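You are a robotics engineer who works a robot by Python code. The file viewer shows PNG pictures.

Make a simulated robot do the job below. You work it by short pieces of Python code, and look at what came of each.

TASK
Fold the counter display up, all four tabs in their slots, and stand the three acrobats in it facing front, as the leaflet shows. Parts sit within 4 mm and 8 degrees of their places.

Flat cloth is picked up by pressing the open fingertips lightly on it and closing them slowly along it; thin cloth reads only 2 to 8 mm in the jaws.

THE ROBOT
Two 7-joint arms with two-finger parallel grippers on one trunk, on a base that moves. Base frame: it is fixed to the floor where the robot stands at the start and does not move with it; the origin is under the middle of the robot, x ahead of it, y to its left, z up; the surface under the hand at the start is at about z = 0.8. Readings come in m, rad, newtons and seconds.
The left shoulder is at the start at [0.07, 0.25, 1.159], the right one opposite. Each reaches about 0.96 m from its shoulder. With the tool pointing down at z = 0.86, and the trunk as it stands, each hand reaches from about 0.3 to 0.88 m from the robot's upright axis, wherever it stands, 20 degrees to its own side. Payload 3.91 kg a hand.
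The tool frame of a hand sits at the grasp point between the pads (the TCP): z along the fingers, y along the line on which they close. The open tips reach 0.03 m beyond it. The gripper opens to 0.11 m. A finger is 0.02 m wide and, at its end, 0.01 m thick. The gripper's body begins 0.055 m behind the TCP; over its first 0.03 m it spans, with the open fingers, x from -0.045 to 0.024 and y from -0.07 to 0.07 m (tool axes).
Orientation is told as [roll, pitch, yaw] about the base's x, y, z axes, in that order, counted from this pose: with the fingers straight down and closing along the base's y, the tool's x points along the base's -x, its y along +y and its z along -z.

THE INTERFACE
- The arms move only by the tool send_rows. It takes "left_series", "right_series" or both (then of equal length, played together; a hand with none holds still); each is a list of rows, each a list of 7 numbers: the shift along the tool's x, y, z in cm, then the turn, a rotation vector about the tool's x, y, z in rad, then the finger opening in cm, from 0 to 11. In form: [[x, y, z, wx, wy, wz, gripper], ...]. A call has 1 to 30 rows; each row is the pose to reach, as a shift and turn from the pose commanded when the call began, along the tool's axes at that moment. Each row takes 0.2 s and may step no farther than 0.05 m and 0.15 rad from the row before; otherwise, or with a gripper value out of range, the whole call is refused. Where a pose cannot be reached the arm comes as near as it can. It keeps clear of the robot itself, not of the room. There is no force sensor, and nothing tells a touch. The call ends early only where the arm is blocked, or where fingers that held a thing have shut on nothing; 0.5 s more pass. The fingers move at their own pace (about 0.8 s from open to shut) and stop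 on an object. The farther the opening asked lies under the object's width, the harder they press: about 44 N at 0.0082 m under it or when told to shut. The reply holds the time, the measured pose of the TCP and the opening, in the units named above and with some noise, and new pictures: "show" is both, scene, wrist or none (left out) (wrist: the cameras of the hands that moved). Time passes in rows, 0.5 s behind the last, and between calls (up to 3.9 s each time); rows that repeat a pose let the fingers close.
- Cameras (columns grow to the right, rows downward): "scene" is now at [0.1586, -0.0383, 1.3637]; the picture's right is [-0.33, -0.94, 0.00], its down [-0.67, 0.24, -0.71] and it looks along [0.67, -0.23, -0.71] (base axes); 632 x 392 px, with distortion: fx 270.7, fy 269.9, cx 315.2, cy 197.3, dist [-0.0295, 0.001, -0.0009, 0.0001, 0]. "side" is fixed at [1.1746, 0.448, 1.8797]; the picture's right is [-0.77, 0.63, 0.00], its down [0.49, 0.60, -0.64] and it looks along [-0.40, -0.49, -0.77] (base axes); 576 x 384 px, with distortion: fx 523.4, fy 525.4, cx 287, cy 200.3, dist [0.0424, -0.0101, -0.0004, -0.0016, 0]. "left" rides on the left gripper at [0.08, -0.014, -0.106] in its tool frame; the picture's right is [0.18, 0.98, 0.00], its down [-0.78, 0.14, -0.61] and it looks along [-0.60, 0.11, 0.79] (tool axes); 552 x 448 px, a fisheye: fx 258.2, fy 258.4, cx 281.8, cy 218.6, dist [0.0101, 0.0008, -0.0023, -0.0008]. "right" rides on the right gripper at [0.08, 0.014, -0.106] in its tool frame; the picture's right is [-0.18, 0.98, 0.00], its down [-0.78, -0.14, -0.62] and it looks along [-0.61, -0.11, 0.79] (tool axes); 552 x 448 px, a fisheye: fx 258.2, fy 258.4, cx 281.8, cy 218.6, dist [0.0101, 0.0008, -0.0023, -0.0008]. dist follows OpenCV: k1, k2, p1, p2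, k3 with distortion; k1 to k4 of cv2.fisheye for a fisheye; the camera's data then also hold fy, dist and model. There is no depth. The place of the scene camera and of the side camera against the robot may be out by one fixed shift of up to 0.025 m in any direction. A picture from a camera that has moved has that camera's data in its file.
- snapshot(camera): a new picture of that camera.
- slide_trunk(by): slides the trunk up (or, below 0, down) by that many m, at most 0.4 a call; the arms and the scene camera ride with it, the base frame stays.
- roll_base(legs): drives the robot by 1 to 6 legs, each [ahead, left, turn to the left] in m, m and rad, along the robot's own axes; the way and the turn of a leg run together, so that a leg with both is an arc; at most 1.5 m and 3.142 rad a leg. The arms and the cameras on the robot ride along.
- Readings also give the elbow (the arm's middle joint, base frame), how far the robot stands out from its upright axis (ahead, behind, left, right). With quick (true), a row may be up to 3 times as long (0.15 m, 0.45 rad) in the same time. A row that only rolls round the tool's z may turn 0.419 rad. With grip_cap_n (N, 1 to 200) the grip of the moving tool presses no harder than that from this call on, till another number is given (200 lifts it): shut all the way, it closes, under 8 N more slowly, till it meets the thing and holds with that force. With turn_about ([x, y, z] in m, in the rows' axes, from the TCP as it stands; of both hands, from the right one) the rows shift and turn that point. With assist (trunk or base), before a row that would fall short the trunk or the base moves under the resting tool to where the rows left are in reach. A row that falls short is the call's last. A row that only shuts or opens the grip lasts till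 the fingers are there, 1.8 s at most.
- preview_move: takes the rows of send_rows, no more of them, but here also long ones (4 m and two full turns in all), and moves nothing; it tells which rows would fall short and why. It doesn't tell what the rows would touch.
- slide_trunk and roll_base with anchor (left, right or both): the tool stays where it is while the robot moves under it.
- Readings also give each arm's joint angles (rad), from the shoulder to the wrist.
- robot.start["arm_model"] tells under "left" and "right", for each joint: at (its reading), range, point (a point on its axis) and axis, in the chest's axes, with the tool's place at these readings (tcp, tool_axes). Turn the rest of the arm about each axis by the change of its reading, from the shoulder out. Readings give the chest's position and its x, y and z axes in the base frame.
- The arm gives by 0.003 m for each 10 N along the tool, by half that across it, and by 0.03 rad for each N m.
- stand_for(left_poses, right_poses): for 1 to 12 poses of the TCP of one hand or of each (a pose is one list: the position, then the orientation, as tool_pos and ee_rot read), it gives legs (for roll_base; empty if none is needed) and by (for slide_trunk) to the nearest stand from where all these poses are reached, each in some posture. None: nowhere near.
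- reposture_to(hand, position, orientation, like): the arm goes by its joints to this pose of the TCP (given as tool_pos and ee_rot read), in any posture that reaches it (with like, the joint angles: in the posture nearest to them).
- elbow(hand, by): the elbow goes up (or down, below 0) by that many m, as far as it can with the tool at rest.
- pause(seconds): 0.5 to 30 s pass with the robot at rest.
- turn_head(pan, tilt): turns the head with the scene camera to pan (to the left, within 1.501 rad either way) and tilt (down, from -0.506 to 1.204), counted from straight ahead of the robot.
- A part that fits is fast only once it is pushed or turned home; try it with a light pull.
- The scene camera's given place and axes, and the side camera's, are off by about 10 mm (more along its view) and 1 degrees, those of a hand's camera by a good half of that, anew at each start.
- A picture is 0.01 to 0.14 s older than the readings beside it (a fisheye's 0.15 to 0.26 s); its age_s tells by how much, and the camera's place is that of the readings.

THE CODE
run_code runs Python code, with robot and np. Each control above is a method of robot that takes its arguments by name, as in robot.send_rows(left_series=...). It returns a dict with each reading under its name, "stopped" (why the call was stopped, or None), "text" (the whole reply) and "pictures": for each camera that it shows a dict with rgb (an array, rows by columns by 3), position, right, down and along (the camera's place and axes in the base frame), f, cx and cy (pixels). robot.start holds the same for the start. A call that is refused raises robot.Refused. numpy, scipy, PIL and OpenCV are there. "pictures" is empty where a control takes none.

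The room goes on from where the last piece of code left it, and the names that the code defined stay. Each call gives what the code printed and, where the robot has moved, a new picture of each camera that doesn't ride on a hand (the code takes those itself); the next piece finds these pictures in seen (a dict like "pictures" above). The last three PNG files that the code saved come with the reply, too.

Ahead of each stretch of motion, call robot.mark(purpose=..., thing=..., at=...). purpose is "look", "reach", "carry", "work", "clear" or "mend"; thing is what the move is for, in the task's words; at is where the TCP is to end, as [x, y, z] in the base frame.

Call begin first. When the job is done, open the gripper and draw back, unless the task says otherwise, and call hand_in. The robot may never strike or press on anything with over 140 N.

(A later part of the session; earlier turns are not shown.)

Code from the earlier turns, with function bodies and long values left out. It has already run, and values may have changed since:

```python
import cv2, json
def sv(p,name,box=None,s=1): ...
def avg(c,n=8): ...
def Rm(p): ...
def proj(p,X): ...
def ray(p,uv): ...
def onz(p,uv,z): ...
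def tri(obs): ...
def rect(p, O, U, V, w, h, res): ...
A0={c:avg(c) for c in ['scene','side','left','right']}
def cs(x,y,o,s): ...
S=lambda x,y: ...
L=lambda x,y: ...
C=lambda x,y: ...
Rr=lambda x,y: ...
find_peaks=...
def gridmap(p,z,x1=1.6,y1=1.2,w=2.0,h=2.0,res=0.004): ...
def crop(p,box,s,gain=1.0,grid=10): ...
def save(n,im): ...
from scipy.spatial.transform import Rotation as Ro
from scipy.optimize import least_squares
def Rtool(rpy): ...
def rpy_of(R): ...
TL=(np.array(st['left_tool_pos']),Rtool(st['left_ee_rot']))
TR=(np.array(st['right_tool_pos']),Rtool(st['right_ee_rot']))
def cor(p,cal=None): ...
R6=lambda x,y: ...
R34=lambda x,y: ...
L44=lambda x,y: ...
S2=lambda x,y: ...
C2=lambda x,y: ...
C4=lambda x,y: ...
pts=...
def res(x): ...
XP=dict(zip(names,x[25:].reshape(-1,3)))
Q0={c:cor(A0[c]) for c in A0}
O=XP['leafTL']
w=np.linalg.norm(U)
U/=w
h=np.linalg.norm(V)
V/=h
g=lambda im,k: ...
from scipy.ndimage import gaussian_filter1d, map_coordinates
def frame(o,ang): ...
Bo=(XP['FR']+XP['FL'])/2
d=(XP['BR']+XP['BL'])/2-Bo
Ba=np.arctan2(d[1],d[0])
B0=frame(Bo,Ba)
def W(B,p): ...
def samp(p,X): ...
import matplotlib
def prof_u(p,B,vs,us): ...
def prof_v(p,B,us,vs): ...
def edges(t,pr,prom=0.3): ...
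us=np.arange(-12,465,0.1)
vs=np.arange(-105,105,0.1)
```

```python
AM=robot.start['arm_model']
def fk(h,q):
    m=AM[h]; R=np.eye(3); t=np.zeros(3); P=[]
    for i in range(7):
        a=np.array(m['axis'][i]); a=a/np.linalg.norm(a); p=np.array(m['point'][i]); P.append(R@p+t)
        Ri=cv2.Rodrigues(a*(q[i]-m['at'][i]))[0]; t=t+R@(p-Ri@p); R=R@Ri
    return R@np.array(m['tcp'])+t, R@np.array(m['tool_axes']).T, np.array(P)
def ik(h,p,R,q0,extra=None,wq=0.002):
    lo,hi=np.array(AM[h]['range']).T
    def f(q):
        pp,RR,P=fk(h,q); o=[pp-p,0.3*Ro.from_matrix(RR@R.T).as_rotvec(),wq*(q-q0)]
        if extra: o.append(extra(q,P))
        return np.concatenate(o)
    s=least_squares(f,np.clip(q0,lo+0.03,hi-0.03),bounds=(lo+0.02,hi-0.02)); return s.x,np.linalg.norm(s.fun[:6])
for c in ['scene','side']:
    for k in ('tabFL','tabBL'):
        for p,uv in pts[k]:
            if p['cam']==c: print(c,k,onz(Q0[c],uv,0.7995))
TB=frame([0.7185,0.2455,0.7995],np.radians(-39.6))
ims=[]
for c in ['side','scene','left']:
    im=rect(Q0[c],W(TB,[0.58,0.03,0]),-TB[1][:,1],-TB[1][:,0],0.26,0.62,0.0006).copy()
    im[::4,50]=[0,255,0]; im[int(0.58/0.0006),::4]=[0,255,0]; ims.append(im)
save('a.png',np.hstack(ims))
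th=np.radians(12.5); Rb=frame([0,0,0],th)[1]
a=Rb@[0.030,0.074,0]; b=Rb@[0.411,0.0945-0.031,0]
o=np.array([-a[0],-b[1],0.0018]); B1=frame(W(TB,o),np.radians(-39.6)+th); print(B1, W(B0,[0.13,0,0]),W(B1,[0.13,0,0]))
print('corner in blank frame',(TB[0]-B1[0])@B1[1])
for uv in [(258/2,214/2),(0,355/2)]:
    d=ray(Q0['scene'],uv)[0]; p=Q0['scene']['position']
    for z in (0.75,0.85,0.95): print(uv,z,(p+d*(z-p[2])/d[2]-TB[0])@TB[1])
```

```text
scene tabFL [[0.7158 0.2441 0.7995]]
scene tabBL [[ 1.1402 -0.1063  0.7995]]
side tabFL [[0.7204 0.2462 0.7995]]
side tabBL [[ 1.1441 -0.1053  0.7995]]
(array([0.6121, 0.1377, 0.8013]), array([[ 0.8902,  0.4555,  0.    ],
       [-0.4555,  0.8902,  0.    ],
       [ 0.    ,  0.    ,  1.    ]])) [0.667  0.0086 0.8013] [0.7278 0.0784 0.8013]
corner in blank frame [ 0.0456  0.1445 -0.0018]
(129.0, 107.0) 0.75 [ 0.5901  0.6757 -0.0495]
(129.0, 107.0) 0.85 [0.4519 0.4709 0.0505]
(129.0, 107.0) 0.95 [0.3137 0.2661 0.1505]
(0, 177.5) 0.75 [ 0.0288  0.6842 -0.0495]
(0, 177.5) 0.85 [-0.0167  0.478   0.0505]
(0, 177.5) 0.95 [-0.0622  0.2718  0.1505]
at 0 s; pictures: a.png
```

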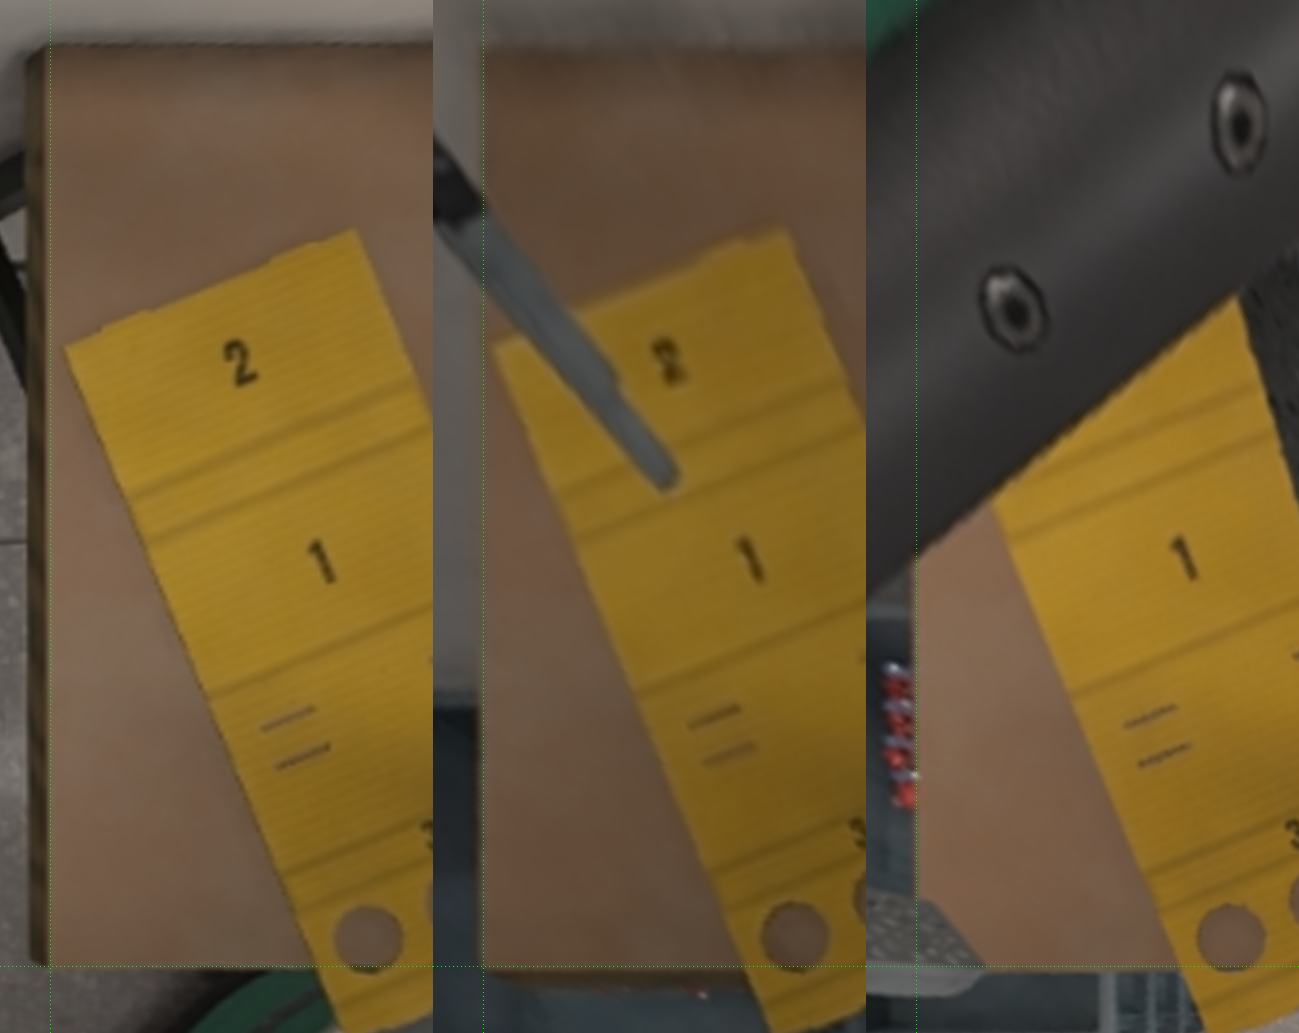

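```python
def rot(a,t):
    t=np.atleast_1d(t); return Ro.from_rotvec(np.asarray(a)*t[:,None]).as_matrix()
def un(v): v=np.asarray(v,float); return v/np.linalg.norm(v,axis=-1,keepdims=True)
def sp1(w,u,v):
    u=u-(u@w)[...,None]*w; v=v-(v@w)[...,None]*w
    return np.arctan2(np.cross(u,v)@w,(u*v).sum(-1))
def dec3(a,b,c,R,sg):
    v=R@c; ab=a@b; al=(ab*(b@c)-v@a)/(ab*ab-1); be=(ab*(v@a)-b@c)/(ab*ab-1); cr=np.cross(a,b)
    g=np.sqrt(np.maximum(0,(1-al**2-be**2-2*al*be*ab)/(cr@cr)))*sg
    z=al[:,None]*a+be[:,None]*b+g[:,None]*cr
    t2=sp1(b,np.broadcast_to(c,z.shape),z); t1=sp1(a,z,v)
    Rr_=np.transpose(rot(a,t1)@rot(b,t2),(0,2,1))@R
    t3=sp1(c,np.broadcast_to(b,z.shape),Rr_@b); return np.stack([t1,t2,t3],1)
wrap=lambda x:(x+np.pi)%(2*np.pi)-np.pi
GE={}
for h in ('left','right'):
    m=AM[h]; P=np.array(m['point']); Ax=un(m['axis']); qs=np.linspace(*m['range'][3],200)
    Ws=P[3]+rot(Ax[3],qs-m['at'][3])@(P[5]-P[3]); GE[h]=(P,Ax,qs,np.linalg.norm(Ws-P[1],axis=1)); print(GE[h][3][[0,10,20,-1]])
SW=np.radians(np.arange(-180,180,3.))  # swivel: 0 = elbow straight out sideways, +90 up
def ikall(h,p,R,sw=SW):
    m=AM[h]; P,Ax,qs,ds=GE[h]; at=np.array(m['at']); lo,hi=np.array(m['range']).T
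    Rd=R@np.array(m['tool_axes']); Wp=p+Rd@(P[5]-m['tcp']); d=np.linalg.norm(Wp-P[1]); k=ds.argmax()
    if d>ds.max() or d<ds[-1]: return None
    q4=np.interp(-d,-ds[k:],qs[k:]); R4=rot(Ax[3],q4-at[3])[0]; w0=un(P[3]+R4@(P[5]-P[3])-P[1]); e0=P[3]-P[1]; e0=un(e0-(e0@w0)*w0)
    w1=un(Wp-P[1]); out=un(np.cross([0,0,1],w1)); up=np.cross(w1,out); out=out*(1 if h=='left' else -1)
    e1=np.cos(sw)[:,None]*out+np.sin(sw)[:,None]*up; W1=np.broadcast_to(w1,e1.shape)
    Rs=np.stack([W1,e1,np.cross(W1,e1)],2)@np.array([w0,e0,np.cross(w0,e0)])
    Rw=np.transpose(Rs@R4,(0,2,1))@Rd; mid=(lo+hi)/2
    sh=[wrap(dec3(*Ax[:3],Rs,s)+at[:3]-mid[:3])+mid[:3] for s in (1,-1)]
    wr=[wrap(dec3(*Ax[4:],Rw,s)+at[4:]) for s in (1,-1)]
    s0=np.where((sh[0][:,1]<sh[1][:,1])[:,None],sh[0],sh[1]); w_=np.where((wr[0][:,1]>0)[:,None],wr[0],wr[1])
    q=np.c_[s0,np.full(len(sw),q4),w_]; mg=np.minimum(q-lo,hi-q).min(1); mg=np.minimum(mg,q[:,5]-0.2)
    return q,mg,P[1]+Rs@(P[3]-P[1]),Wp
CH0=(np.array([0.005,-0.0018,1.1566]),np.eye(3))
def chest(x,y,a,z):
    F=frame([x,y,z],a); return (W(F,[0.007,-0.001,-0.002]),F[1])
def toF(F,p,R): return F[1].T@(p-F[0]),F[1].T@R
def frF(F,p,R): return F[0]+F[1]@p,F[1]@R
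for h,T in (('left',TL),('right',TR)):
    q,mg,E,_=ikall(h,*toF(chest(0,0,0,1.1586),*T)); i=np.abs(q-AM[h]['at']).sum(1).argmin(); print(h,q[i],np.degrees(SW[i]))
TH=0.0016
def back_pose(c,s=0.070,depth=0.024,dz=0):
    a=np.radians(np.cumsum(c)); p=np.array([0.222,0.0945-depth+0.03,-TH/2+dz])
    for l,t in zip((0.1003,0.0287,s),a): p=p+l*np.array([np.cos(t),0,np.sin(t)])
    x=-np.array([np.cos(a[2]),0,np.sin(a[2])]); z=np.array([0,-1.,0]); return p,np.stack([x,np.cross(z,x),z],1)
def front_pose(c,sg=1,s=0.0118,depth=0.018):
    a=np.radians(np.cumsum(c)); p=np.array([0.1068,0.0945-depth+0.03,-TH/2])
    for l,t in zip((0.0234,0.0619,s),a): p=p+l*np.array([-np.cos(t),0,np.sin(t)])
    x=sg*np.array([-np.cos(a[2]),0,np.sin(a[2])]); z=np.array([0,-1.,0]); return p,np.stack([x,np.cross(z,x),z],1)
def press_pose(u,z,tilt=38,v=0):
    t=np.radians(tilt); Z=np.array([np.sin(t),0,-np.cos(t)]); Y=np.array([0,1.,0]); X=np.cross(Y,Z)
    return np.array([u,v,z])-0.03*Z-0.01*X,np.stack([X,Y,Z],1)
KB=[(0,0,0),(30,30,10),(108,35,20),(90,60,70),(90,90,90)]
KF=[(0,0,0),(30,30,10),(105,35,20),(90,60,70),(90,90,90)]
def margins(CH,h,poses,swr=(-100,100)):
    o=[]
    sw=SW[(SW>=np.radians(swr[0]))&(SW<=np.radians(swr[1]))]
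    for p,R in poses:
        r=ikall(h,*toF(CH,p,R),sw)
        o.append((-1,0) if r is None else (r[1].max(),np.degrees(sw[r[1].argmax()])))
    return np.array(o)
PB=[frF(B1,*back_pose(c)) for c in KB]; PF={s:[frF(B1,*front_pose(c,s)) for c in KF] for s in (1,-1)}
PR=[frF(B0,*press_pose(0.125,0)),frF(B1,*press_pose(0.125,0)),frF(B1,*press_pose(0.2,0.101))]
import time; t0=time.time(); out=[]
for X_ in (-0.44,-0.36):
  for Y_ in (-0.25,-0.1,0.05,0.2,0.35):
    if X_>-0.4 and Y_>-0.05: continue
    for a in (-75,-60,-45,-30,-15,0,15):
      for z in (1.0,1.1,1.2,1.3):
        o=W(TB,[X_,Y_,0]); CH=chest(o[0],o[1],np.radians(-39.6+a),z)
        mb=margins(CH,'left',PB)[:,0].min()
        mr=margins(CH,'right',PR)[:,0].min()
        out.append((X_,Y_,a,z,mb,margins(CH,'left',PF[1])[:,0].min(),margins(CH,'left',PF[-1])[:,0].min(),mr))
out=np.array(out); print(time.time()-t0)
for k in (5,6):
    sc=out[:,[4,k,7]].min(1); print(np.round(out[np.argsort(-sc)[:14]],2))
```

```text
[0.7706 0.7707 0.7679 0.2775]
[0.7706 0.7708 0.768  0.2775]
left [ 1.5525  0.3444 -1.2913  1.6281 -1.5709  1.8486 -1.861 ] -12.000000000000002
right [ 1.536   1.2459 -1.0234  2.0839 -1.3039  2.0229 -2.2421] -18.0
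2.8976423740386963
[[ -0.44   0.2  -30.     1.2    0.48   0.51   0.49   0.37]
 [ -0.44   0.2  -45.     1.2    0.33   0.39   0.39   0.35]
 [ -0.44   0.2  -30.     1.1    0.33   0.33   0.33   0.33]
 [ -0.44   0.2  -45.     1.3    0.47   0.64   0.52   0.32]
 [ -0.44   0.05 -30.     1.2    0.32   0.36   0.36   0.37]
 [ -0.44   0.2  -15.     1.1    0.47   0.48   0.41   0.29]
 [ -0.44  -0.1    0.     1.1    0.29   0.37   0.37   0.31]
 [ -0.44   0.05 -15.     1.1    0.31   0.28   0.28   0.46]
 [ -0.44  -0.1  -15.     1.2    0.41   0.44   0.43   0.28]
 [ -0.44   0.05   0.     1.1    0.28   0.42   0.39   0.28]
 [ -0.36  -0.25   0.     1.1    0.31   0.27   0.27   0.3 ]
 [ -0.44   0.35 -45.     1.2    0.36   0.46   0.49   0.26]
 [ -0.44  -0.25   0.     1.     0.26   0.31   0.31   0.44]
 [ -0.44   0.05 -15.     1.2    0.47   0.49   0.45   0.24]]
[[ -0.44   0.2  -30.     1.2    0.48   0.51   0.49   0.37]
 [ -0.44   0.2  -45.     1.2    0.33   0.39   0.39   0.35]
 [ -0.44   0.2  -30.     1.1    0.33   0.33   0.33   0.33]
 [ -0.44   0.2  -45.     1.3    0.47   0.64   0.52   0.32]
 [ -0.44   0.05 -30.     1.2    0.32   0.36   0.36   0.37]
 [ -0.44   0.2  -15.     1.1    0.47   0.48   0.41   0.29]
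 [ -0.44  -0.1    0.     1.1    0.29   0.37   0.37   0.31]
 [ -0.44   0.05 -15.     1.1    0.31   0.28   0.28   0.46]
 [ -0.44  -0.1  -15.     1.2    0.41   0.44   0.43   0.28]
 [ -0.44   0.05   0.     1.1    0.28   0.42   0.39   0.28]
 [ -0.36  -0.25   0.     1.1    0.31   0.27   0.27   0.3 ]
 [ -0.44   0.35 -45.     1.2    0.36   0.46   0.49   0.26]
 [ -0.44  -0.25   0.     1.     0.26   0.31   0.31   0.44]
 [ -0.44   0.05 -15.     1.2    0.47   0.49   0.45   0.24]]
at 0 s; pictures: none, as the robot has not moved
```

```python
def seqmap(CH,h,poses,angs,sgn,q7mid=None):
    # q7 unwrapped about mid roll
    lo,hi=np.array(AM[h]['range']).T; M=[];Qs=[];Es=[]
    for (p,R),a in zip(poses,angs):
        dr=sgn*np.radians(a-135)
        r=ikall(h,*toF(CH,p,R@rot([0,0,1.],-dr)[0]))
        if r is None: return None
        q=r[0].copy(); q[:,6]+= -dr if h=='left' else dr
        mg=np.minimum(np.minimum(q-lo,hi-q).min(1),q[:,5]-0.25); M.append(mg); Qs.append(q); Es.append(W(CH,r[2]))
    return np.array(M),np.array(Qs),np.array(Es)
print(Ro.from_matrix(PB[0][1].T@PB[1][1]).as_rotvec(),Ro.from_matrix(PF[1][0][1].T@PF[1][1][1]).as_rotvec())
AB=[sum(c) for c in KB]; AF=[sum(c) for c in KF]
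def rng(m,t=0.08):
    ok=m>t; 
    if not ok.any(): return '-'
    e=np.diff(np.r_[0,ok,0].astype(int)); return ','.join('%d..%d'%(round(np.degrees(SW[a])),round(np.degrees(SW[b-1]))) for a,b in zip(np.where(e>0)[0],np.where(e<0)[0]))
sel=(SW>np.radians(-95))&(SW<np.radians(60))
out=[]
for X_ in (-0.52,-0.44,-0.36):
  for Y_ in (-0.25,-0.1,0.05,0.2,0.3,0.4,0.5):
    if X_>-0.4 and Y_>-0.05: continue
    for a in (-90,-75,-60,-45,-30,-15,0,15):
      for z in (0.95,1.0,1.05,1.1,1.16,1.22,1.3):
        o=W(TB,[X_,Y_,0]); CH=chest(o[0],o[1],np.radians(-39.6+a),z)
        f=lambda r: (-1,-1) if r is None else (r[0][:,sel].max(1).min(), r[0][:,sel].min(0).max())
        out.append((X_,Y_,a,z,*f(seqmap(CH,'left',PB,AB,1)),*f(seqmap(CH,'left',PF[1],AF,-1)),*f(seqmap(CH,'left',PF[-1],AF,-1)),margins(CH,'right',PR)[:,0].min()))
out=np.array(out)
for ks in ([4,6,10],[4,8,10],[5,10],[7,10],[9,10]):
    sc=out[:,ks].min(1); print(ks); print(np.round(out[np.argsort(-sc)[:8]],2))
```

```text
[-0.      0.      1.2217] [ 0.      0.     -1.2217]
[4, 6, 10]
[[ -0.44   0.2  -30.     1.22   0.44   0.17   0.48   0.39   0.25   0.25   0.37]
 [ -0.52   0.05 -15.     1.05   0.35   0.17   0.4    0.4   -0.22  -0.22   0.54]
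 [ -0.44   0.2  -30.     1.16   0.42   0.03   0.44   0.35   0.36   0.35   0.35]
 [ -0.44   0.2  -15.     1.16   0.41   0.19   0.44   0.33   0.17   0.17   0.35]
 [ -0.52   0.05 -15.     1.     0.37   0.17   0.35   0.35  -0.25  -0.25   0.52]
 [ -0.44   0.2  -45.     1.22   0.38   0.08   0.44   0.44   0.34   0.34   0.34]
 [ -0.44   0.2  -30.     1.1    0.33  -0.06   0.33   0.33   0.33   0.33   0.33]
 [ -0.44   0.4  -45.     1.16   0.32   0.03   0.42   0.38   0.49   0.46   0.32]]
[4, 8, 10]
[[ -0.44   0.2  -30.     1.16   0.42   0.03   0.44   0.35   0.36   0.35   0.35]
 [ -0.44   0.2  -45.     1.22   0.38   0.08   0.44   0.44   0.34   0.34   0.34]
 [ -0.44   0.2  -30.     1.1    0.33  -0.06   0.33   0.33   0.33   0.33   0.33]
 [ -0.44   0.4  -45.     1.16   0.32   0.03   0.42   0.38   0.49   0.46   0.32]
 [ -0.44   0.4  -45.     1.1    0.31  -0.14   0.37   0.35   0.37   0.37   0.3 ]
 [ -0.44   0.3  -15.     1.05   0.34   0.02   0.38   0.35   0.33   0.31   0.3 ]
 [ -0.44   0.3  -30.     1.22   0.33   0.33   0.49   0.38   0.3    0.3    0.31]
 [ -0.44   0.3  -15.     1.1    0.29   0.18   0.39   0.32   0.3    0.28   0.38]]
[5, 10]
[[ -0.44   0.2  -45.     1.3    0.45   0.32  -0.66  -0.66   0.23   0.23   0.32]
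 [ -0.44   0.3  -30.     1.22   0.33   0.33   0.49   0.38   0.3    0.3    0.31]
 [ -0.36  -0.25   0.     1.1    0.31   0.31   0.17   0.17  -0.33  -0.46   0.3 ]
 [ -0.44  -0.1    0.     1.1    0.29   0.29   0.2    0.2   -0.26  -0.26   0.31]
 [ -0.36  -0.25   0.     1.16   0.39   0.39  -0.    -0.    -0.31  -0.34   0.28]
 [ -0.44  -0.1    0.     1.05   0.38   0.26   0.3    0.3   -0.29  -0.29   0.27]
 [ -0.36  -0.25   0.     1.05   0.25   0.25   0.19   0.19  -0.39  -0.49   0.26]
 [ -0.44  -0.1  -15.     1.16   0.35   0.25  -0.03  -0.03  -0.13  -0.19   0.36]]
[7, 10]
[[-0.52  0.05  0.    1.05 -1.   -1.    0.49  0.49 -0.4  -0.4   0.48]
 [-0.52  0.05  0.    0.95 -1.   -1.    0.47  0.47 -0.48 -0.48  0.47]
 [-0.52  0.05  0.    1.   -1.   -1.    0.53  0.52 -0.43 -0.43  0.46]
 [-0.52 -0.25 15.    0.95 -1.   -1.    0.52  0.52 -0.92 -0.92  0.44]
 [-0.52 -0.1   0.    1.   -1.   -1.    0.44  0.44 -0.55 -0.55  0.49]
 [-0.52 -0.25  0.    1.   -1.   -1.    0.45  0.45 -0.73 -0.73  0.42]
 [-0.52 -0.25  0.    0.95 -1.   -1.    0.45  0.45 -0.78 -0.78  0.42]
 [-0.52 -0.25 15.    1.   -1.   -1.    0.41  0.41 -0.87 -0.87  0.44]]
[9, 10]
[[ -0.44   0.2  -30.     1.16   0.42   0.03   0.44   0.35   0.36   0.35   0.35]
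 [ -0.44   0.2  -45.     1.22   0.38   0.08   0.44   0.44   0.34   0.34   0.34]
 [ -0.44   0.2  -30.     1.1    0.33  -0.06   0.33   0.33   0.33   0.33   0.33]
 [ -0.44   0.4  -45.     1.22   0.25   0.25   0.49   0.44   0.43   0.42   0.32]
 [ -0.44   0.4  -45.     1.16   0.32   0.03   0.42   0.38   0.49   0.46   0.32]
 [ -0.44   0.4  -45.     1.1    0.31  -0.14   0.37   0.35   0.37   0.37   0.3 ]
 [ -0.44   0.3  -15.     1.05   0.34   0.02   0.38   0.35   0.33   0.31   0.3 ]
 [ -0.44   0.3  -30.     1.22   0.33   0.33   0.49   0.38   0.3    0.3    0.31]]
at 0 s; pictures: none, as the robot has not moved
```

```python
def report(X_,Y_,a,z):
    o=W(TB,[X_,Y_,0]); CH=chest(o[0],o[1],np.radians(-39.6+a),z); print('==',X_,Y_,a,z,o)
    for nm,r in (('back',seqmap(CH,'left',PB,AB,1)),('front camdown',seqmap(CH,'left',PF[1],AF,-1)),('front camup',seqmap(CH,'left',PF[-1],AF,-1))):
        print(nm,None if r is None else [rng(m) for m in r[0]])
    for p,R in PR+[(XP[k]+[0,0,0.01],Rtool([0,0,-0.8])) for k in ('gHat','pHat','rHat')]:
        r=ikall('right',*toF(CH,p,R))
        if r is None: print('  right none'); continue
        i=r[1].argmax(); print('  right',rng(r[1]),r[0][i].round(2),((W(CH,r[2][60])-TB[0])@TB[1]).round(2))
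    return CH
print([( (XP[k]-TB[0])@TB[1]).round(3) for k in ('leafTL','leafTR','leafBL','gHat','pHat','rHat')])
for c in [(-0.44,0.2,-15,1.16),(-0.44,0.25,-25,1.16),(-0.44,0.3,-30,1.22),(-0.44,0.3,-35,1.16),(-0.44,0.2,-30,1.2)]: report(*c)
def rows_from(T0,poses,g):
    out=[]
    for i,(p,R) in enumerate(poses):
        out.append(list(T0[1].T@(p-T0[0])*100)+list(Ro.from_matrix(T0[1].T@R).as_rotvec())+[g[i] if np.ndim(g) else g])
    return [[float(v) for v in r] for r in out]
```

```text
[array([ 0.265, -0.411,  0.263]), array([ 0.185, -0.819,  0.265]), array([ 0.117, -0.381,  0.006]), array([ 0.364, -0.405,  0.075]), array([ 0.467, -0.321,  0.076]), array([ 0.409, -0.611,  0.076])]
== -0.44 0.2 -15 1.16 [0.507  0.6801 0.7995]
back ['-171..48,129..141', '-114..45', '-108..-51,-9..42', '-108..-57,-6..42', '-111..-51']
front camdown ['-105..-78,-27..15', '-111..-63,-21..15', '-111..-54,-3..42', '-111..-54,-3..42', '-111..-54,-9..42']
front camup ['-117..-78,-27..33', '-111..-78,-21..39', '-3..42', '-3..42', '-6..42']
  right -99..-51,0..33 [ 0.31  0.26  0.01  1.83 -2.5   1.56  2.65] [-0.33 -0.43  0.26]
  right -48..39 [ 1.13  0.88 -1.51  1.96 -2.41  0.9  -2.33] [-0.27 -0.41  0.26]
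  right -51..42 [ 1.54  0.75 -1.73  1.82 -2.11  0.88 -2.33] [-0.21 -0.39  0.32]
  right none
  right none
  right none
== -0.44 0.25 -25 1.16 [0.5388 0.7186 0.7995]
back ['-174..-129,-63..51,132..138', '-120..-33,3..45', '-108..-51,-21..42', '-111..-60,15..39', '-114..-57']
front camdown ['-108..-87,-36..21', '-111..-69,-33..24', '-111..-57,-6..42', '-111..-60,-9..42', '-114..-60,-12..39']
front camup ['-117..-87,-33..33', '-111..-87,-33..39', '-6..42', '-9..42', '-12..39']
  right -99..-33 [ 0.49  0.25 -0.17  1.61 -2.43  1.49  2.59] [-0.36 -0.38  0.26]
  right -84..-75,-36..42 [ 1.31  0.71 -1.7   1.78 -2.23  0.75 -2.47] [-0.31 -0.36  0.26]
  right -81..-81,-39..45 [ 1.66  0.54 -1.9   1.63 -1.9   0.7  -2.51] [-0.25 -0.33  0.32]
  right none
  right none
  right none
== -0.44 0.3 -30 1.22 [0.5707 0.7571 0.7995]
back ['-177..54,132..135', '-126..-36,-6..45', '-111..-69,-24..39', '-111..-72,9..39', '-114..-63']
front camdown ['-42..12', '-114..-84,-33..18', '-114..-66,-15..42', '-114..-66,-15..42', '-114..-66,-21..42']
front camup ['-117..-96,-42..33', '-114..-84,-33..36', '-15..42', '-15..42', '-21..42']
  right -102..33 [ 0.57  0.27 -0.3   1.34 -2.33  1.31  2.46] [-0.36 -0.31  0.29]
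  right -90..-60,-15..33 [ 1.31  0.6  -1.83  1.56 -2.13  0.56 -2.62] [-0.34 -0.3   0.29]
  right -84..-69,-15..39 [ 1.62  0.43 -2.02  1.45 -1.76  0.52 -2.69] [-0.28 -0.28  0.35]
  right none
  right none
  right none
== -0.44 0.3 -35 1.16 [0.5707 0.7571 0.7995]
back ['-174..-141,-54..51,135..135', '-126..-39,6..42', '-108..-57,-21..39', '-111..-66,24..39', '-114..-63']
front camdown ['-111..-93,-45..24', '-111..-69,-45..27', '-111..-63,3..39', '-114..-66,-3..39', '-114..-66,-15..39']
front camup ['-117..-93,-30..33', '-111..-93,-45..39', '-63..-63,-12..39', '-12..39', '-15..39']
  right -102..45 [ 0.68  0.18 -0.34  1.34 -2.35  1.41  2.49] [-0.37 -0.3   0.27]
  right -87..-66,-15..36 [ 1.5   0.49 -1.94  1.56 -1.95  0.55 -2.65] [-0.35 -0.29  0.26]
  right -84..-72,-9..42 [ 1.7   0.32 -1.98  1.4  -1.58  0.59 -2.82] [-0.29 -0.27  0.32]
  right none
  right none
  right none
== -0.44 0.2 -30 1.2 [0.507  0.6801 0.7995]
back ['-171..-120,-72..54,135..141', '-129..-21,-9..42,135..138', '-111..-57,-18..36', '-114..-60,6..39', '-117..-51']
front camdown ['-36..21', '-114..-72,-27..24', '-114..-54,-6..39', '-114..-54,-9..39', '-114..-54,-12..42']
front camup ['-120..-84,-36..30', '-114..-72,-27..33', '-6..39', '-9..39', '-12..42']
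  right -96..-42,21..27 [ 0.48  0.16 -0.34  1.55 -2.49  1.39  2.62] [-0.34 -0.4   0.28]
  right -42..45 [ 1.28  0.49 -1.77  1.69 -2.34  0.74 -2.35] [-0.29 -0.37  0.28]
  right -42..48 [ 1.52  0.35 -1.81  1.55 -2.03  0.75 -2.45] [-0.24 -0.35  0.34]
  right none
  right none
  right none
at 0 s; pictures: none, as the robot has not moved
```

```python
out=[]
sel=(SW>np.radians(-93))&(SW<np.radians(-20))
def fq(r):
    if r is None: return (-1,-1)
    M=np.where(r[1][...,4]<0,r[0],-1)[:,sel]; return (M.max(1).min(),M.min(0).max())
for X_ in (-0.5,-0.46,-0.42,-0.38):
  for Y_ in (-0.2,-0.12,-0.05,0.02,0.1):
    if np.hypot(X_+0.1,min(Y_-0.15,0))<0.34: continue
    for a in (-24,-16,-8,0,8):
      for z in (1.0,1.04,1.08,1.12,1.1586):
        o=W(TB,[X_,Y_,0]); CH=chest(o[0],o[1],np.radians(-39.6+a),z)
        out.append((X_,Y_,a,z,*fq(seqmap(CH,'left',PB,AB,1)),*fq(seqmap(CH,'left',PF[1],AF,-1)),margins(CH,'right',PR,(-30,30))[:,0].min()))
out=np.array(out)
for ks in ([4,6,8],[5,7,8]):
    sc=out[:,ks].min(1); print(ks); print(np.round(out[np.argsort(-sc)[:12]],2))
def virt(CH,p,R): return frF(chest(0,0,0,1.1586),*toF(CH,p,R))
def prev(h,CH,poses,T0):
    rows=rows_from(T0,[virt(CH,*x) for x in poses],5)
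    return robot.preview_move(**{h+'_series':rows})['text']
for c in [(-0.44,-0.08,-4,1.06),(-0.46,-0.05,-8,1.04)]:
    CH=report(*c)
    seq=[frF(B1,*back_pose(c)) for c in [(0,0,0),(30,30,10),(70,35,15),(108,35,20),(90,60,70),(90,90,90)]]
    seq2=[frF(B1,*front_pose(c)) for c in [(0,0,0),(30,30,10),(70,35,15),(105,35,20),(90,60,70),(90,90,90)]]
    print(prev('left',CH,seq,TL)); print(prev('left',CH,seq+seq2[:1],TL)); print(prev('right',CH,PR,TR))
```

```text
[4, 6, 8]
[[ -0.46   0.1   -8.     1.12   0.28   0.19   0.33   0.33   0.41]
 [ -0.46   0.1  -16.     1.12   0.24   0.09   0.33   0.33   0.47]
 [ -0.42   0.02   0.     1.12   0.24   0.14   0.26   0.26   0.25]
 [ -0.46   0.02  -8.     1.12   0.24   0.16   0.24   0.24   0.4 ]
 [ -0.5    0.1  -24.     1.12   0.23   0.1    0.31   0.31   0.39]
 [ -0.46   0.1  -24.     1.12   0.22   0.04   0.3    0.3    0.45]
 [ -0.5    0.02 -16.     1.12   0.25   0.19   0.21   0.21   0.53]
 [ -0.42   0.02  -8.     1.12   0.2    0.08   0.25   0.25   0.34]
 [ -0.46   0.02 -16.     1.12   0.2    0.09   0.2    0.2    0.46]
 [ -0.5    0.1  -16.     1.08   0.19   0.1    0.44   0.44   0.45]
 [ -0.46   0.1   -8.     1.08   0.19   0.08   0.44   0.44   0.41]
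 [ -0.42   0.02 -16.     1.12   0.18   0.04   0.2    0.2    0.4 ]]
[5, 7, 8]
[[ -0.5    0.02 -16.     1.12   0.25   0.19   0.21   0.21   0.53]
 [ -0.46   0.1   -8.     1.12   0.28   0.19   0.33   0.33   0.41]
 [ -0.46  -0.2   -8.     1.08   0.16   0.16   0.25   0.25   0.41]
 [ -0.46   0.02  -8.     1.12   0.24   0.16   0.24   0.24   0.4 ]
 [ -0.42  -0.05   0.     1.12   0.22   0.16   0.16   0.16   0.25]
 [ -0.46   0.1  -16.     1.16   0.32   0.17   0.16   0.16   0.39]
 [ -0.46  -0.05  -8.     1.12   0.22   0.17   0.15   0.15   0.44]
 [ -0.5   -0.12 -16.     1.08   0.15   0.15   0.24   0.24   0.39]
 [ -0.5   -0.05 -16.     1.12   0.24   0.21   0.14   0.14   0.54]
 [ -0.42  -0.2    0.     1.08   0.14   0.14   0.24   0.24   0.34]
 [ -0.42   0.02   0.     1.12   0.24   0.14   0.26   0.26   0.25]
 [ -0.46  -0.12  -8.     1.08   0.13   0.13   0.24   0.24   0.47]]
== -0.44 -0.08 -4 1.06 [0.3285 0.4643 0.7995]
back ['-162..-162,-21..51,132..156', '-132..42,132..132', '-111..-24,15..30', '-114..-12,0..36', '-117..39']
front camdown ['-111..-30', '-111..-27', '-114..36', '-114..36', '-114..39']
front camup ['-111..-30,6..33', '-111..-27,12..30', '-18..36', '9..36', '-']
  right -66..42 [ 0.67  0.55 -0.77  2.19 -2.54  1.59 -2.54] [-0.11 -0.62  0.21]
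  right -45..57 [ 1.35  0.47 -1.57  2.1  -2.43  1.44 -1.76] [-0.03 -0.52  0.22]
  right -57..63 [ 1.6   0.4  -1.55  1.89 -2.16  1.37 -1.89] [-0.02 -0.5   0.27]
  right -180..-147,-42..42,147..177 [ 1.59  0.29 -1.57  0.55 -1.56  1.59 -2.84] [-0.   -0.46  0.27]
  right none
  right none
left hand would fall short: row 1, 2, 3, 4, 5 (row 1: joint 7 at its end (1 is at the shoulder); short by 0.019 m and 0.105 rad; another posture of the arm reaches the last pose; with assist the robot looks for a place from which the rows are in reach)
left hand would fall short: row 1, 2, 3, 4, 5 (row 1: joint 7 at its end (1 is at the shoulder); short by 0.019 m and 0.105 rad; another posture of the arm reaches the last pose; with assist the robot looks for a place from which the rows are in reach)
right hand would fall short: row 3 (row 3: the arm would meet the other arm; short by 0.038 m and 0.0 rad; the last pose is in reach with the trunk moved by 0.1 m; with assist the robot looks for a place from which the rows are in reach)
== -0.46 -0.05 -8 1.04 [0.3322 0.5002 0.7995]
back ['-15..48,132..156', '-135..42,132..135', '-111..-24,15..30', '-114..-21,9..33', '-117..36']
front camdown ['-111..-36', '-111..-30', '-114..36', '-114..36', '-114..36']
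front camup ['-111..-36,6..33', '-111..-90,12..30', '-15..36', '9..36', '-']
  right -63..45 [ 0.79  0.54 -0.82  2.1  -2.43  1.54 -2.59] [-0.16 -0.61  0.21]
  right -51..60 [ 1.39  0.46 -1.54  2.03 -2.37  1.38 -1.87] [-0.08 -0.52  0.21]
  right -60..63 [ 1.67  0.37 -1.58  1.8  -2.07  1.28 -1.98] [-0.06 -0.48  0.26]
  right none
  right none
  right none
left hand would fall short: row 1, 2, 3, 4, 5 (row 1: joint 7 at its end (1 is at the shoulder); short by 0.014 m and 0.07 rad; another posture of the arm reaches the last pose; with assist the robot looks for a place from which the rows are in reach)
left hand would fall short: row 1, 2, 3, 4, 5 (row 1: joint 7 at its end (1 is at the shoulder); short by 0.014 m and 0.07 rad; another posture of the arm reaches the last pose; with assist the robot looks for a place from which the rows are in reach)
right hand would fall short: row 3 (row 3: the arm would meet the other arm; short by 0.067 m and 0.0 rad; the last pose is in reach with the trunk moved by 0.2 m; with assist the robot looks for a place from which the rows are in reach)
at 0 s; pictures: scene, side
```

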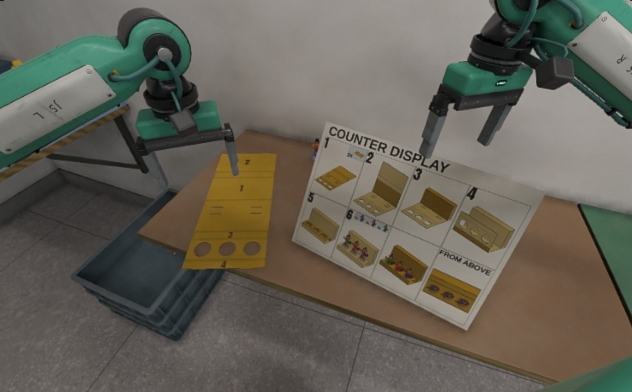

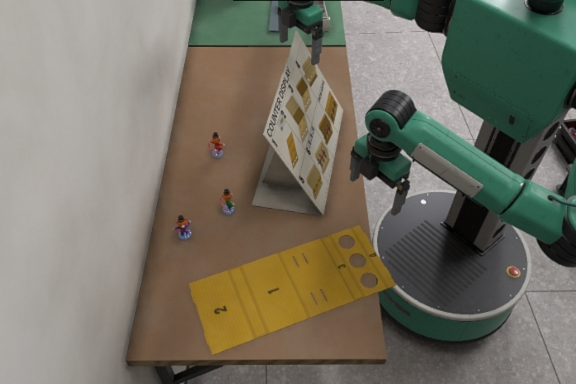

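```python
seq=[frF(B1,*back_pose((0,0,0),depth=-0.03))]+[frF(B1,*back_pose(c)) for c in [(0,0,0),(30,30,10),(70,35,15),(108,35,20),(90,60,70),(90,90,90)]]
for X_,Y_,a in [(-0.44,-0.08,-4),(-0.44,-0.08,-12),(-0.42,-0.15,0),(-0.42,-0.15,-8),(-0.40,-0.2,0),(-0.42,-0.05,0),(-0.44,0.02,-8),(-0.38,-0.2,0),(-0.38,-0.15,8),(-0.46,-0.05,-14)]:
    o=W(TB,[X_,Y_,0]); CH=chest(o[0],o[1],np.radians(-39.6+a),1.1586)
    r=seqmap(CH,'left',PB,AB,1)
    print((X_,Y_,a),np.round(fq(r),2),None if r is None else [rng(m) for m in r[0]],'\n    ',prev('left',CH,seq,TL)[:150],'\n    ',prev('right',CH,PR[:2],TR)[:150])
    print('     front',[(z,np.round(fq(seqmap(chest(o[0],o[1],np.radians(-39.6+a),z),'left',PF[1],AF,-1))[1],2),np.round(margins(chest(o[0],o[1],np.radians(-39.6+a),z),'right',PR[2:],(-30,30))[0,0],2)) for z in (0.9,0.95,1.0,1.05)])
```

```text
(-0.44, -0.08, -4) [-1 -1] None 
     left hand would fall short: row 1, 2, 3, 4, 5, 6 (row 1: joint 7 at its end (1 is at the shoulder); short by 0.068 m and 0.279 rad; another posture of 
     every row is in reach
     front [(0.9, np.float64(0.06), np.float64(0.74)), (0.95, np.float64(0.12), np.float64(0.69)), (1.0, np.float64(0.19), np.float64(0.65)), (1.05, np.float64(0.25), np.float64(0.63))]
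(-0.44, -0.08, -12) [0.25 0.21] ['-162..-123,-60..54,135..156', '-132..42', '-111..-21,6..30', '-114..36', '-120..30'] 
     left hand would fall short: row 1, 2, 3, 4, 5, 6 (row 1: joint 7 at its end (1 is at the shoulder); short by 0.066 m and 0.244 rad; another posture of 
     every row is in reach
     front [(0.9, np.int64(-1), np.float64(0.62)), (0.95, np.float64(0.03), np.float64(0.62)), (1.0, np.float64(0.1), np.float64(0.63)), (1.05, np.float64(0.17), np.float64(0.63))]
(-0.42, -0.15, 0) [-1 -1] None 
     left hand would fall short: row 1, 2, 3, 4, 5, 6 (row 1: joint 7 at its end (1 is at the shoulder); short by 0.078 m and 0.314 rad; another posture of 
     every row is in reach
     front [(0.9, np.float64(0.06), np.float64(0.7)), (0.95, np.float64(0.12), np.float64(0.68)), (1.0, np.float64(0.19), np.float64(0.64)), (1.05, np.float64(0.26), np.float64(0.62))]
(-0.42, -0.15, -8) [0.25 0.25] ['-159..-108,-72..57,135..159', '-123..42', '-111..30', '-114..36', '-117..42'] 
     left hand would fall short: row 1, 2, 3, 4, 5, 6 (row 1: joint 7 at its end (1 is at the shoulder); short by 0.072 m and 0.244 rad; another posture of 
     every row is in reach
     front [(0.9, np.int64(-1), np.float64(0.55)), (0.95, np.float64(0.04), np.float64(0.55)), (1.0, np.float64(0.11), np.float64(0.55)), (1.05, np.float64(0.18), np.float64(0.55))]
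(-0.4, -0.2, 0) [-1 -1] None 
     left hand would fall short: row 1, 2, 3, 4, 5, 6 (row 1: joint 7 at its end (1 is at the shoulder); short by 0.08 m and 0.314 rad; another posture of  
     every row is in reach
     front [(0.9, np.float64(0.04), np.float64(0.59)), (0.95, np.float64(0.1), np.float64(0.59)), (1.0, np.float64(0.17), np.float64(0.59)), (1.05, np.float64(0.24), np.float64(0.59))]
(-0.42, -0.05, 0) [0.17 0.17] ['-162..51,129..153', '-123..45', '-111..-27,9..36', '-111..39', '-114..27'] 
     left hand would fall short: row 1, 2, 3, 4, 5, 6 (row 1: joint 7 at its end (1 is at the shoulder); short by 0.058 m and 0.262 rad; another posture of 
     every row is in reach
     front [(0.9, np.float64(0.07), np.float64(0.59)), (0.95, np.float64(0.12), np.float64(0.53)), (1.0, np.float64(0.2), np.float64(0.49)), (1.05, np.float64(0.26), np.float64(0.47))]
(-0.44, 0.02, -8) [0.3 0.2] ['-165..51,132..150', '-126..45', '-111..-39,6..36', '-111..-33,0..39', '-114..12'] 
     left hand would fall short: row 1, 2, 3, 4, 5, 6 (row 1: joint 7 at its end (1 is at the shoulder); short by 0.052 m and 0.227 rad; another posture of 
     every row is in reach
     front [(0.9, np.float64(0.08), np.float64(0.7)), (0.95, np.float64(0.14), np.float64(0.64)), (1.0, np.float64(0.2), np.float64(0.6)), (1.05, np.float64(0.26), np.float64(0.58))]
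(-0.38, -0.2, 0) [0.25 0.25] ['-159..54,135..159', '-117..42', '-105..30', '-108..36', '-111..42'] 
     left hand would fall short: row 1, 2, 3, 4, 5, 6 (row 1: joint 7 at its end (1 is at the shoulder); short by 0.072 m and 0.279 rad; another posture of 
     every row is in reach
     front [(0.9, np.int64(-1), np.float64(0.59)), (0.95, np.float64(0.05), np.float64(0.59)), (1.0, np.float64(0.12), np.float64(0.59)), (1.05, np.float64(0.19), np.float64(0.58))]
(-0.38, -0.15, 8) [-1 -1] None 
     left hand would fall short: row 1, 2, 3, 4, 5, 6 (row 1: joint 7 at its end (1 is at the shoulder); short by 0.062 m and 0.279 rad; another posture of 
     every row is in reach
     front [(0.9, np.float64(0.05), np.float64(0.52)), (0.95, np.float64(0.1), np.float64(0.47)), (1.0, np.float64(0.18), np.float64(0.43)), (1.05, np.float64(0.24), np.float64(0.41))]
(-0.46, -0.05, -14) [0.27 0.21] ['-162..57,135..153', '-138..42,132..132', '-111..-24,9..33', '-114..36', '-120..27'] 
     left hand would fall short: row 1, 2, 3, 4, 5, 6 (row 1: joint 7 at its end (1 is at the shoulder); short by 0.068 m and 0.244 rad; another posture of 
     every row is in reach
     front [(0.9, np.float64(0.01), np.float64(0.62)), (0.95, np.float64(0.07), np.float64(0.63)), (1.0, np.float64(0.14), np.float64(0.64)), (1.05, np.float64(0.2), np.float64(0.64))]
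at 0 s; pictures: scene, side
```

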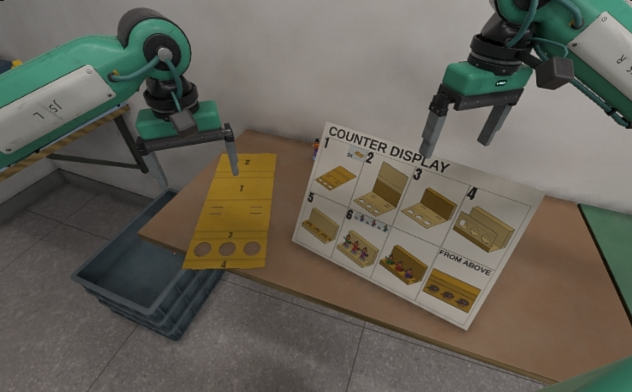

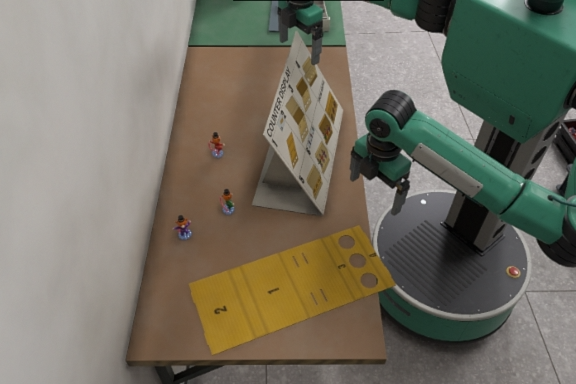

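```python
qL0=np.array(AM['left']['at'])
def approach(CH,p,R,swd,n=8,q0=qL0,h='left'):
    q,mg,E,_=ikall(h,*toF(CH,p,R),np.radians([swd])); q=q[0]
    return [frF(CH,*fk(h,q0+(q-q0)*t)[:2]) for t in np.linspace(0,1,n+1)[1:]],q
def prev2(h,CH,poses,T0):
    try: return prev(h,CH,poses,T0)
    except robot.Refused as e: return 'REF '+str(e)
for X_,Y_,a in [(-0.44,-0.08,-12),(-0.42,-0.15,-8),(-0.42,-0.05,-4),(-0.44,0.02,-8),(-0.44,0.02,-14),(-0.46,0.1,-14),(-0.44,0.1,-8),(-0.46,-0.05,-14)]:
    o=W(TB,[X_,Y_,0]); CH=chest(o[0],o[1],np.radians(-39.6+a),1.1586)
    try: ap,q=approach(CH,*seq[0],-20)
    except Exception as e: print('no'); continue
    print((X_,Y_,a),q.round(2),'\n    ',prev2('left',CH,ap+seq[1:],TL)[:250],'\n    ',prev('right',CH,PR[:2],TR)[:150])
```

```text
(-0.44, -0.08, -12) [ 0.84  0.61 -0.93  0.64 -0.36  1.24  2.76] 
     left hand would fall short: row 5, 6, 7, 8, 9, 10, 11, 12, 13 (row 5: joint 7 at its end (1 is at the shoulder); short by 0.018 m and 1.676 rad; another posture of the arm reaches the last pose; with assist the robot looks for a place from which the  
     every row is in reach
(-0.42, -0.15, -8) [ 0.87  0.59 -0.93  0.53 -0.39  1.38  2.75] 
     left hand would fall short: row 5, 6, 7, 8, 9, 10, 11, 12, 13 (row 5: joint 7 at its end (1 is at the shoulder); short by 0.019 m and 1.728 rad; another posture of the arm reaches the last pose; with assist the robot looks for a place from which the  
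     every row is in reach
(-0.42, -0.05, -4) [ 0.93  0.42 -1.09  0.59 -0.33  1.2   2.74] 
     left hand would fall short: row 5, 6, 7, 8, 9, 10, 11, 12, 13 (row 5: joint 7 at its end (1 is at the shoulder); short by 0.014 m and 1.658 rad; another posture of the arm reaches the last pose; with assist the robot looks for a place from which the  
     every row is in reach
(-0.44, 0.02, -8) [ 0.93  0.41 -1.11  0.6  -0.29  1.1   2.73] 
     left hand would fall short: row 5, 6, 7, 8, 9, 10, 11, 12, 13 (row 5: joint 7 at its end (1 is at the shoulder); short by 0.014 m and 1.623 rad; another posture of the arm reaches the last pose; with assist the robot looks for a place from which the  
     every row is in reach
(-0.44, 0.02, -14) [ 0.82  0.58 -0.99  0.79 -0.31  1.03  2.75] 
     left hand would fall short: row 5, 6, 7, 8, 9, 10, 11, 12, 13 (row 5: joint 7 at its end (1 is at the shoulder); short by 0.015 m and 1.588 rad; another posture of the arm reaches the last pose; with assist the robot looks for a place from which the  
     every row is in reach
(-0.46, 0.1, -14) [ 0.93  0.42 -1.1   0.63 -0.24  1.    2.7 ] 
     left hand would fall short: row 5, 6, 7, 8, 9, 10, 11, 12, 13 (row 5: joint 7 at its end (1 is at the shoulder); short by 0.014 m and 1.571 rad; another posture of the arm reaches the last pose; with assist the robot looks for a place from which the  
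     every row is in reach
(-0.44, 0.1, -8) [ 0.97  0.3  -1.18  0.58 -0.23  1.    2.69] 
     left hand would fall short: row 5, 6, 7, 8, 9, 10, 11, 12, 13 (row 5: joint 7 at its end (1 is at the shoulder); short by 0.013 m and 1.571 rad; another posture of the arm reaches the last pose; with assist the robot looks for a place from which the  
     every row is in reach
(-0.46, -0.05, -14) [ 0.87  0.58 -0.95  0.57 -0.34  1.23  2.74] 
     left hand would fall short: row 5, 6, 7, 8, 9, 10, 11, 12, 13 (row 5: joint 7 at its end (1 is at the shoulder); short by 0.018 m and 1.676 rad; another posture of the arm reaches the last pose; with assist the robot looks for a place from which the  
     every row is in reach
at 0 s; pictures: scene, side
```

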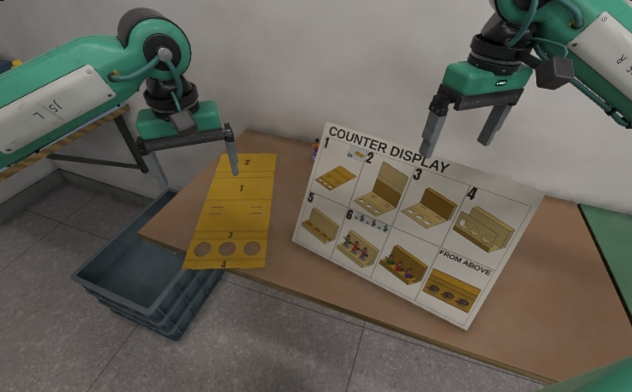

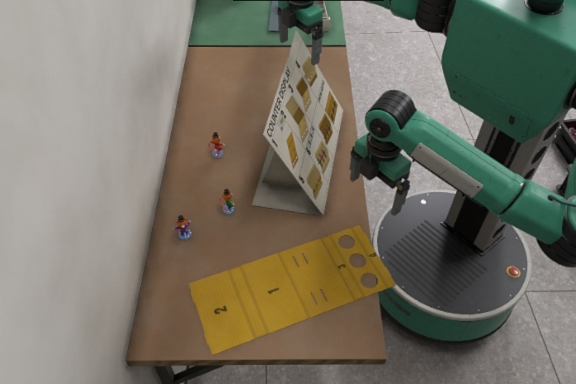

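```python
def rows_from(T0,poses,g):
    out=[]; last=np.zeros(3)
    for i,(p,R) in enumerate(poses):
        w=Ro.from_matrix(T0[1].T@R).as_rotvec(); n=np.linalg.norm(w)
        if n>1e-6:
            c=[w*(1+2*np.pi*k/n) for k in (-1,0,1)]; w=min(c,key=lambda x:np.linalg.norm(x-last))
        last=w
        out.append(list(T0[1].T@(p-T0[0])*100)+list(w)+[g[i] if np.ndim(g) else g])
    return [[float(v) for v in r] for r in out]
for X_,Y_,a in [(-0.44,-0.08,-12),(-0.42,-0.15,-8),(-0.42,-0.05,-4),(-0.44,0.02,-8),(-0.44,0.02,-14),(-0.46,0.1,-14),(-0.44,0.1,-8),(-0.46,-0.05,-14)]:
    o=W(TB,[X_,Y_,0]); CH=chest(o[0],o[1],np.radians(-39.6+a),1.1586)
    ap,q=approach(CH,*seq[0],-20)
    print((X_,Y_,a),q.round(2),'\n    ',prev2('left',CH,ap+seq[1:],TL)[:250])
o=W(TB,[-0.44,0.02,0]); CH=chest(o[0],o[1],np.radians(-39.6-8),1.1586)
r=seqmap(CH,'left',PB,AB,1)
for k in range(5):
    for i in (35,45,50,55,60,65): print(k,round(np.degrees(SW[i])),r[1][k,i].round(2),((r[2][k,i]-TB[0])@TB[1]).round(2))
```

```text
(-0.44, -0.08, -12) [ 0.84  0.61 -0.93  0.64 -0.36  1.24  2.76] 
     every row is in reach
(-0.42, -0.15, -8) [ 0.87  0.59 -0.93  0.53 -0.39  1.38  2.75] 
     every row is in reach
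(-0.42, -0.05, -4) [ 0.93  0.42 -1.09  0.59 -0.33  1.2   2.74] 
     every row is in reach
(-0.44, 0.02, -8) [ 0.93  0.41 -1.11  0.6  -0.29  1.1   2.73] 
     every row is in reach
(-0.44, 0.02, -14) [ 0.82  0.58 -0.99  0.79 -0.31  1.03  2.75] 
     every row is in reach
(-0.46, 0.1, -14) [ 0.93  0.42 -1.1   0.63 -0.24  1.    2.7 ] 
     every row is in reach
(-0.44, 0.1, -8) [ 0.97  0.3  -1.18  0.58 -0.23  1.    2.69] 
     every row is in reach
(-0.46, -0.05, -14) [ 0.87  0.58 -0.95  0.57 -0.34  1.23  2.74] 
     every row is in reach
0 -75 [ 0.85  0.13 -0.2   0.47 -1.25  1.25  2.88] [-0.02  0.26  0.11]
0 -45 [ 0.9   0.23 -0.72  0.47 -0.71  1.14  2.8 ] [-0.01  0.29  0.13]
0 -30 [ 0.95  0.27 -0.98  0.47 -0.43  1.11  2.74] [0.   0.3  0.14]
0 -15 [ 1.01  0.3  -1.26  0.47 -0.15  1.09  2.67] [0.01 0.31 0.16]
0 0 [ 1.07  0.31 -1.53  0.47  0.14  1.09  2.6 ] [0.02 0.31 0.17]
0 15 [ 1.13  0.3  -1.8   0.47  0.43  1.11  2.53] [0.03 0.31 0.19]
1 -75 [ 0.6   0.19 -0.17  1.31 -1.47  1.12  2.27] [-0.08  0.29  0.05]
1 -45 [ 0.73  0.47 -0.64  1.31 -0.98  0.81  2.14] [-0.06  0.39  0.1 ]
1 -30 [ 0.85  0.58 -0.91  1.31 -0.66  0.69  1.97] [-0.04  0.42  0.14]
1 -15 [ 1.02  0.65 -1.22  1.31 -0.26  0.62  1.73] [-0.02  0.44  0.19]
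1 0 [ 1.21  0.68 -1.55  1.31  0.18  0.61  1.44] [0.   0.45 0.24]
1 15 [ 1.4   0.66 -1.88  1.31  0.59  0.67  1.19] [0.02 0.44 0.3 ]
2 -75 [ 0.1   0.2  -0.3   2.06 -1.76  0.92  0.96] [-0.26  0.32 -0.03]
2 -45 [ 0.32  0.58 -0.68  2.06 -1.56  0.46  1.03] [-0.18  0.45  0.04]
2 -30 [ 0.52  0.73 -0.95  2.06 -1.37  0.23  0.95] [-0.14  0.49  0.1 ]
2 -15 [ 0.79  0.83 -1.3   2.06  0.21  0.06 -0.51] [-0.09  0.51  0.16]
2 0 [ 1.11  0.84 -1.68  2.06  1.4   0.25 -1.58] [-0.04  0.51  0.23]
2 15 [ 1.41  0.78 -2.05  2.06  1.57  0.49 -1.64] [-0.01  0.48  0.3 ]
3 -75 [ 0.12  0.19 -0.27  1.84 -1.6   0.94 -0.28] [-0.26  0.32 -0.03]
3 -45 [ 0.31  0.55 -0.68  1.84 -1.22  0.51 -0.38] [-0.18  0.44  0.03]
3 -30 [ 0.49  0.69 -0.95  1.84 -0.82  0.33 -0.66] [-0.14  0.47  0.08]
3 -15 [ 0.73  0.77 -1.28  1.84  0.04  0.24 -1.39] [-0.09  0.49  0.14]
3 0 [ 1.01  0.8  -1.65  1.84  0.86  0.34 -2.09] [-0.05  0.49  0.2 ]
3 15 [ 1.28  0.74 -2.01  1.84  1.24  0.53 -2.35] [-0.01  0.47  0.26]
4 -75 [ 0.19  0.17 -0.23  1.63 -1.5   0.98 -1.32] [-0.23  0.31 -0.03]
4 -45 [ 0.36  0.5  -0.67  1.63 -1.03  0.61 -1.49] [-0.17  0.42  0.03]
4 -30 [ 0.52  0.63 -0.94  1.63 -0.63  0.46 -1.75] [-0.13  0.45  0.07]
4 -15 [ 0.73  0.71 -1.26  1.63 -0.04  0.39 -2.2 ] [-0.09  0.47  0.13]
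4 0 [ 0.97  0.74 -1.61  1.63  0.56  0.45 -2.67] [-0.04  0.47  0.18]
4 15 [ 1.21  0.7  -1.95  1.63  0.98  0.58 -2.96] [-0.01  0.46  0.24]
at 0 s; pictures: scene, side
```

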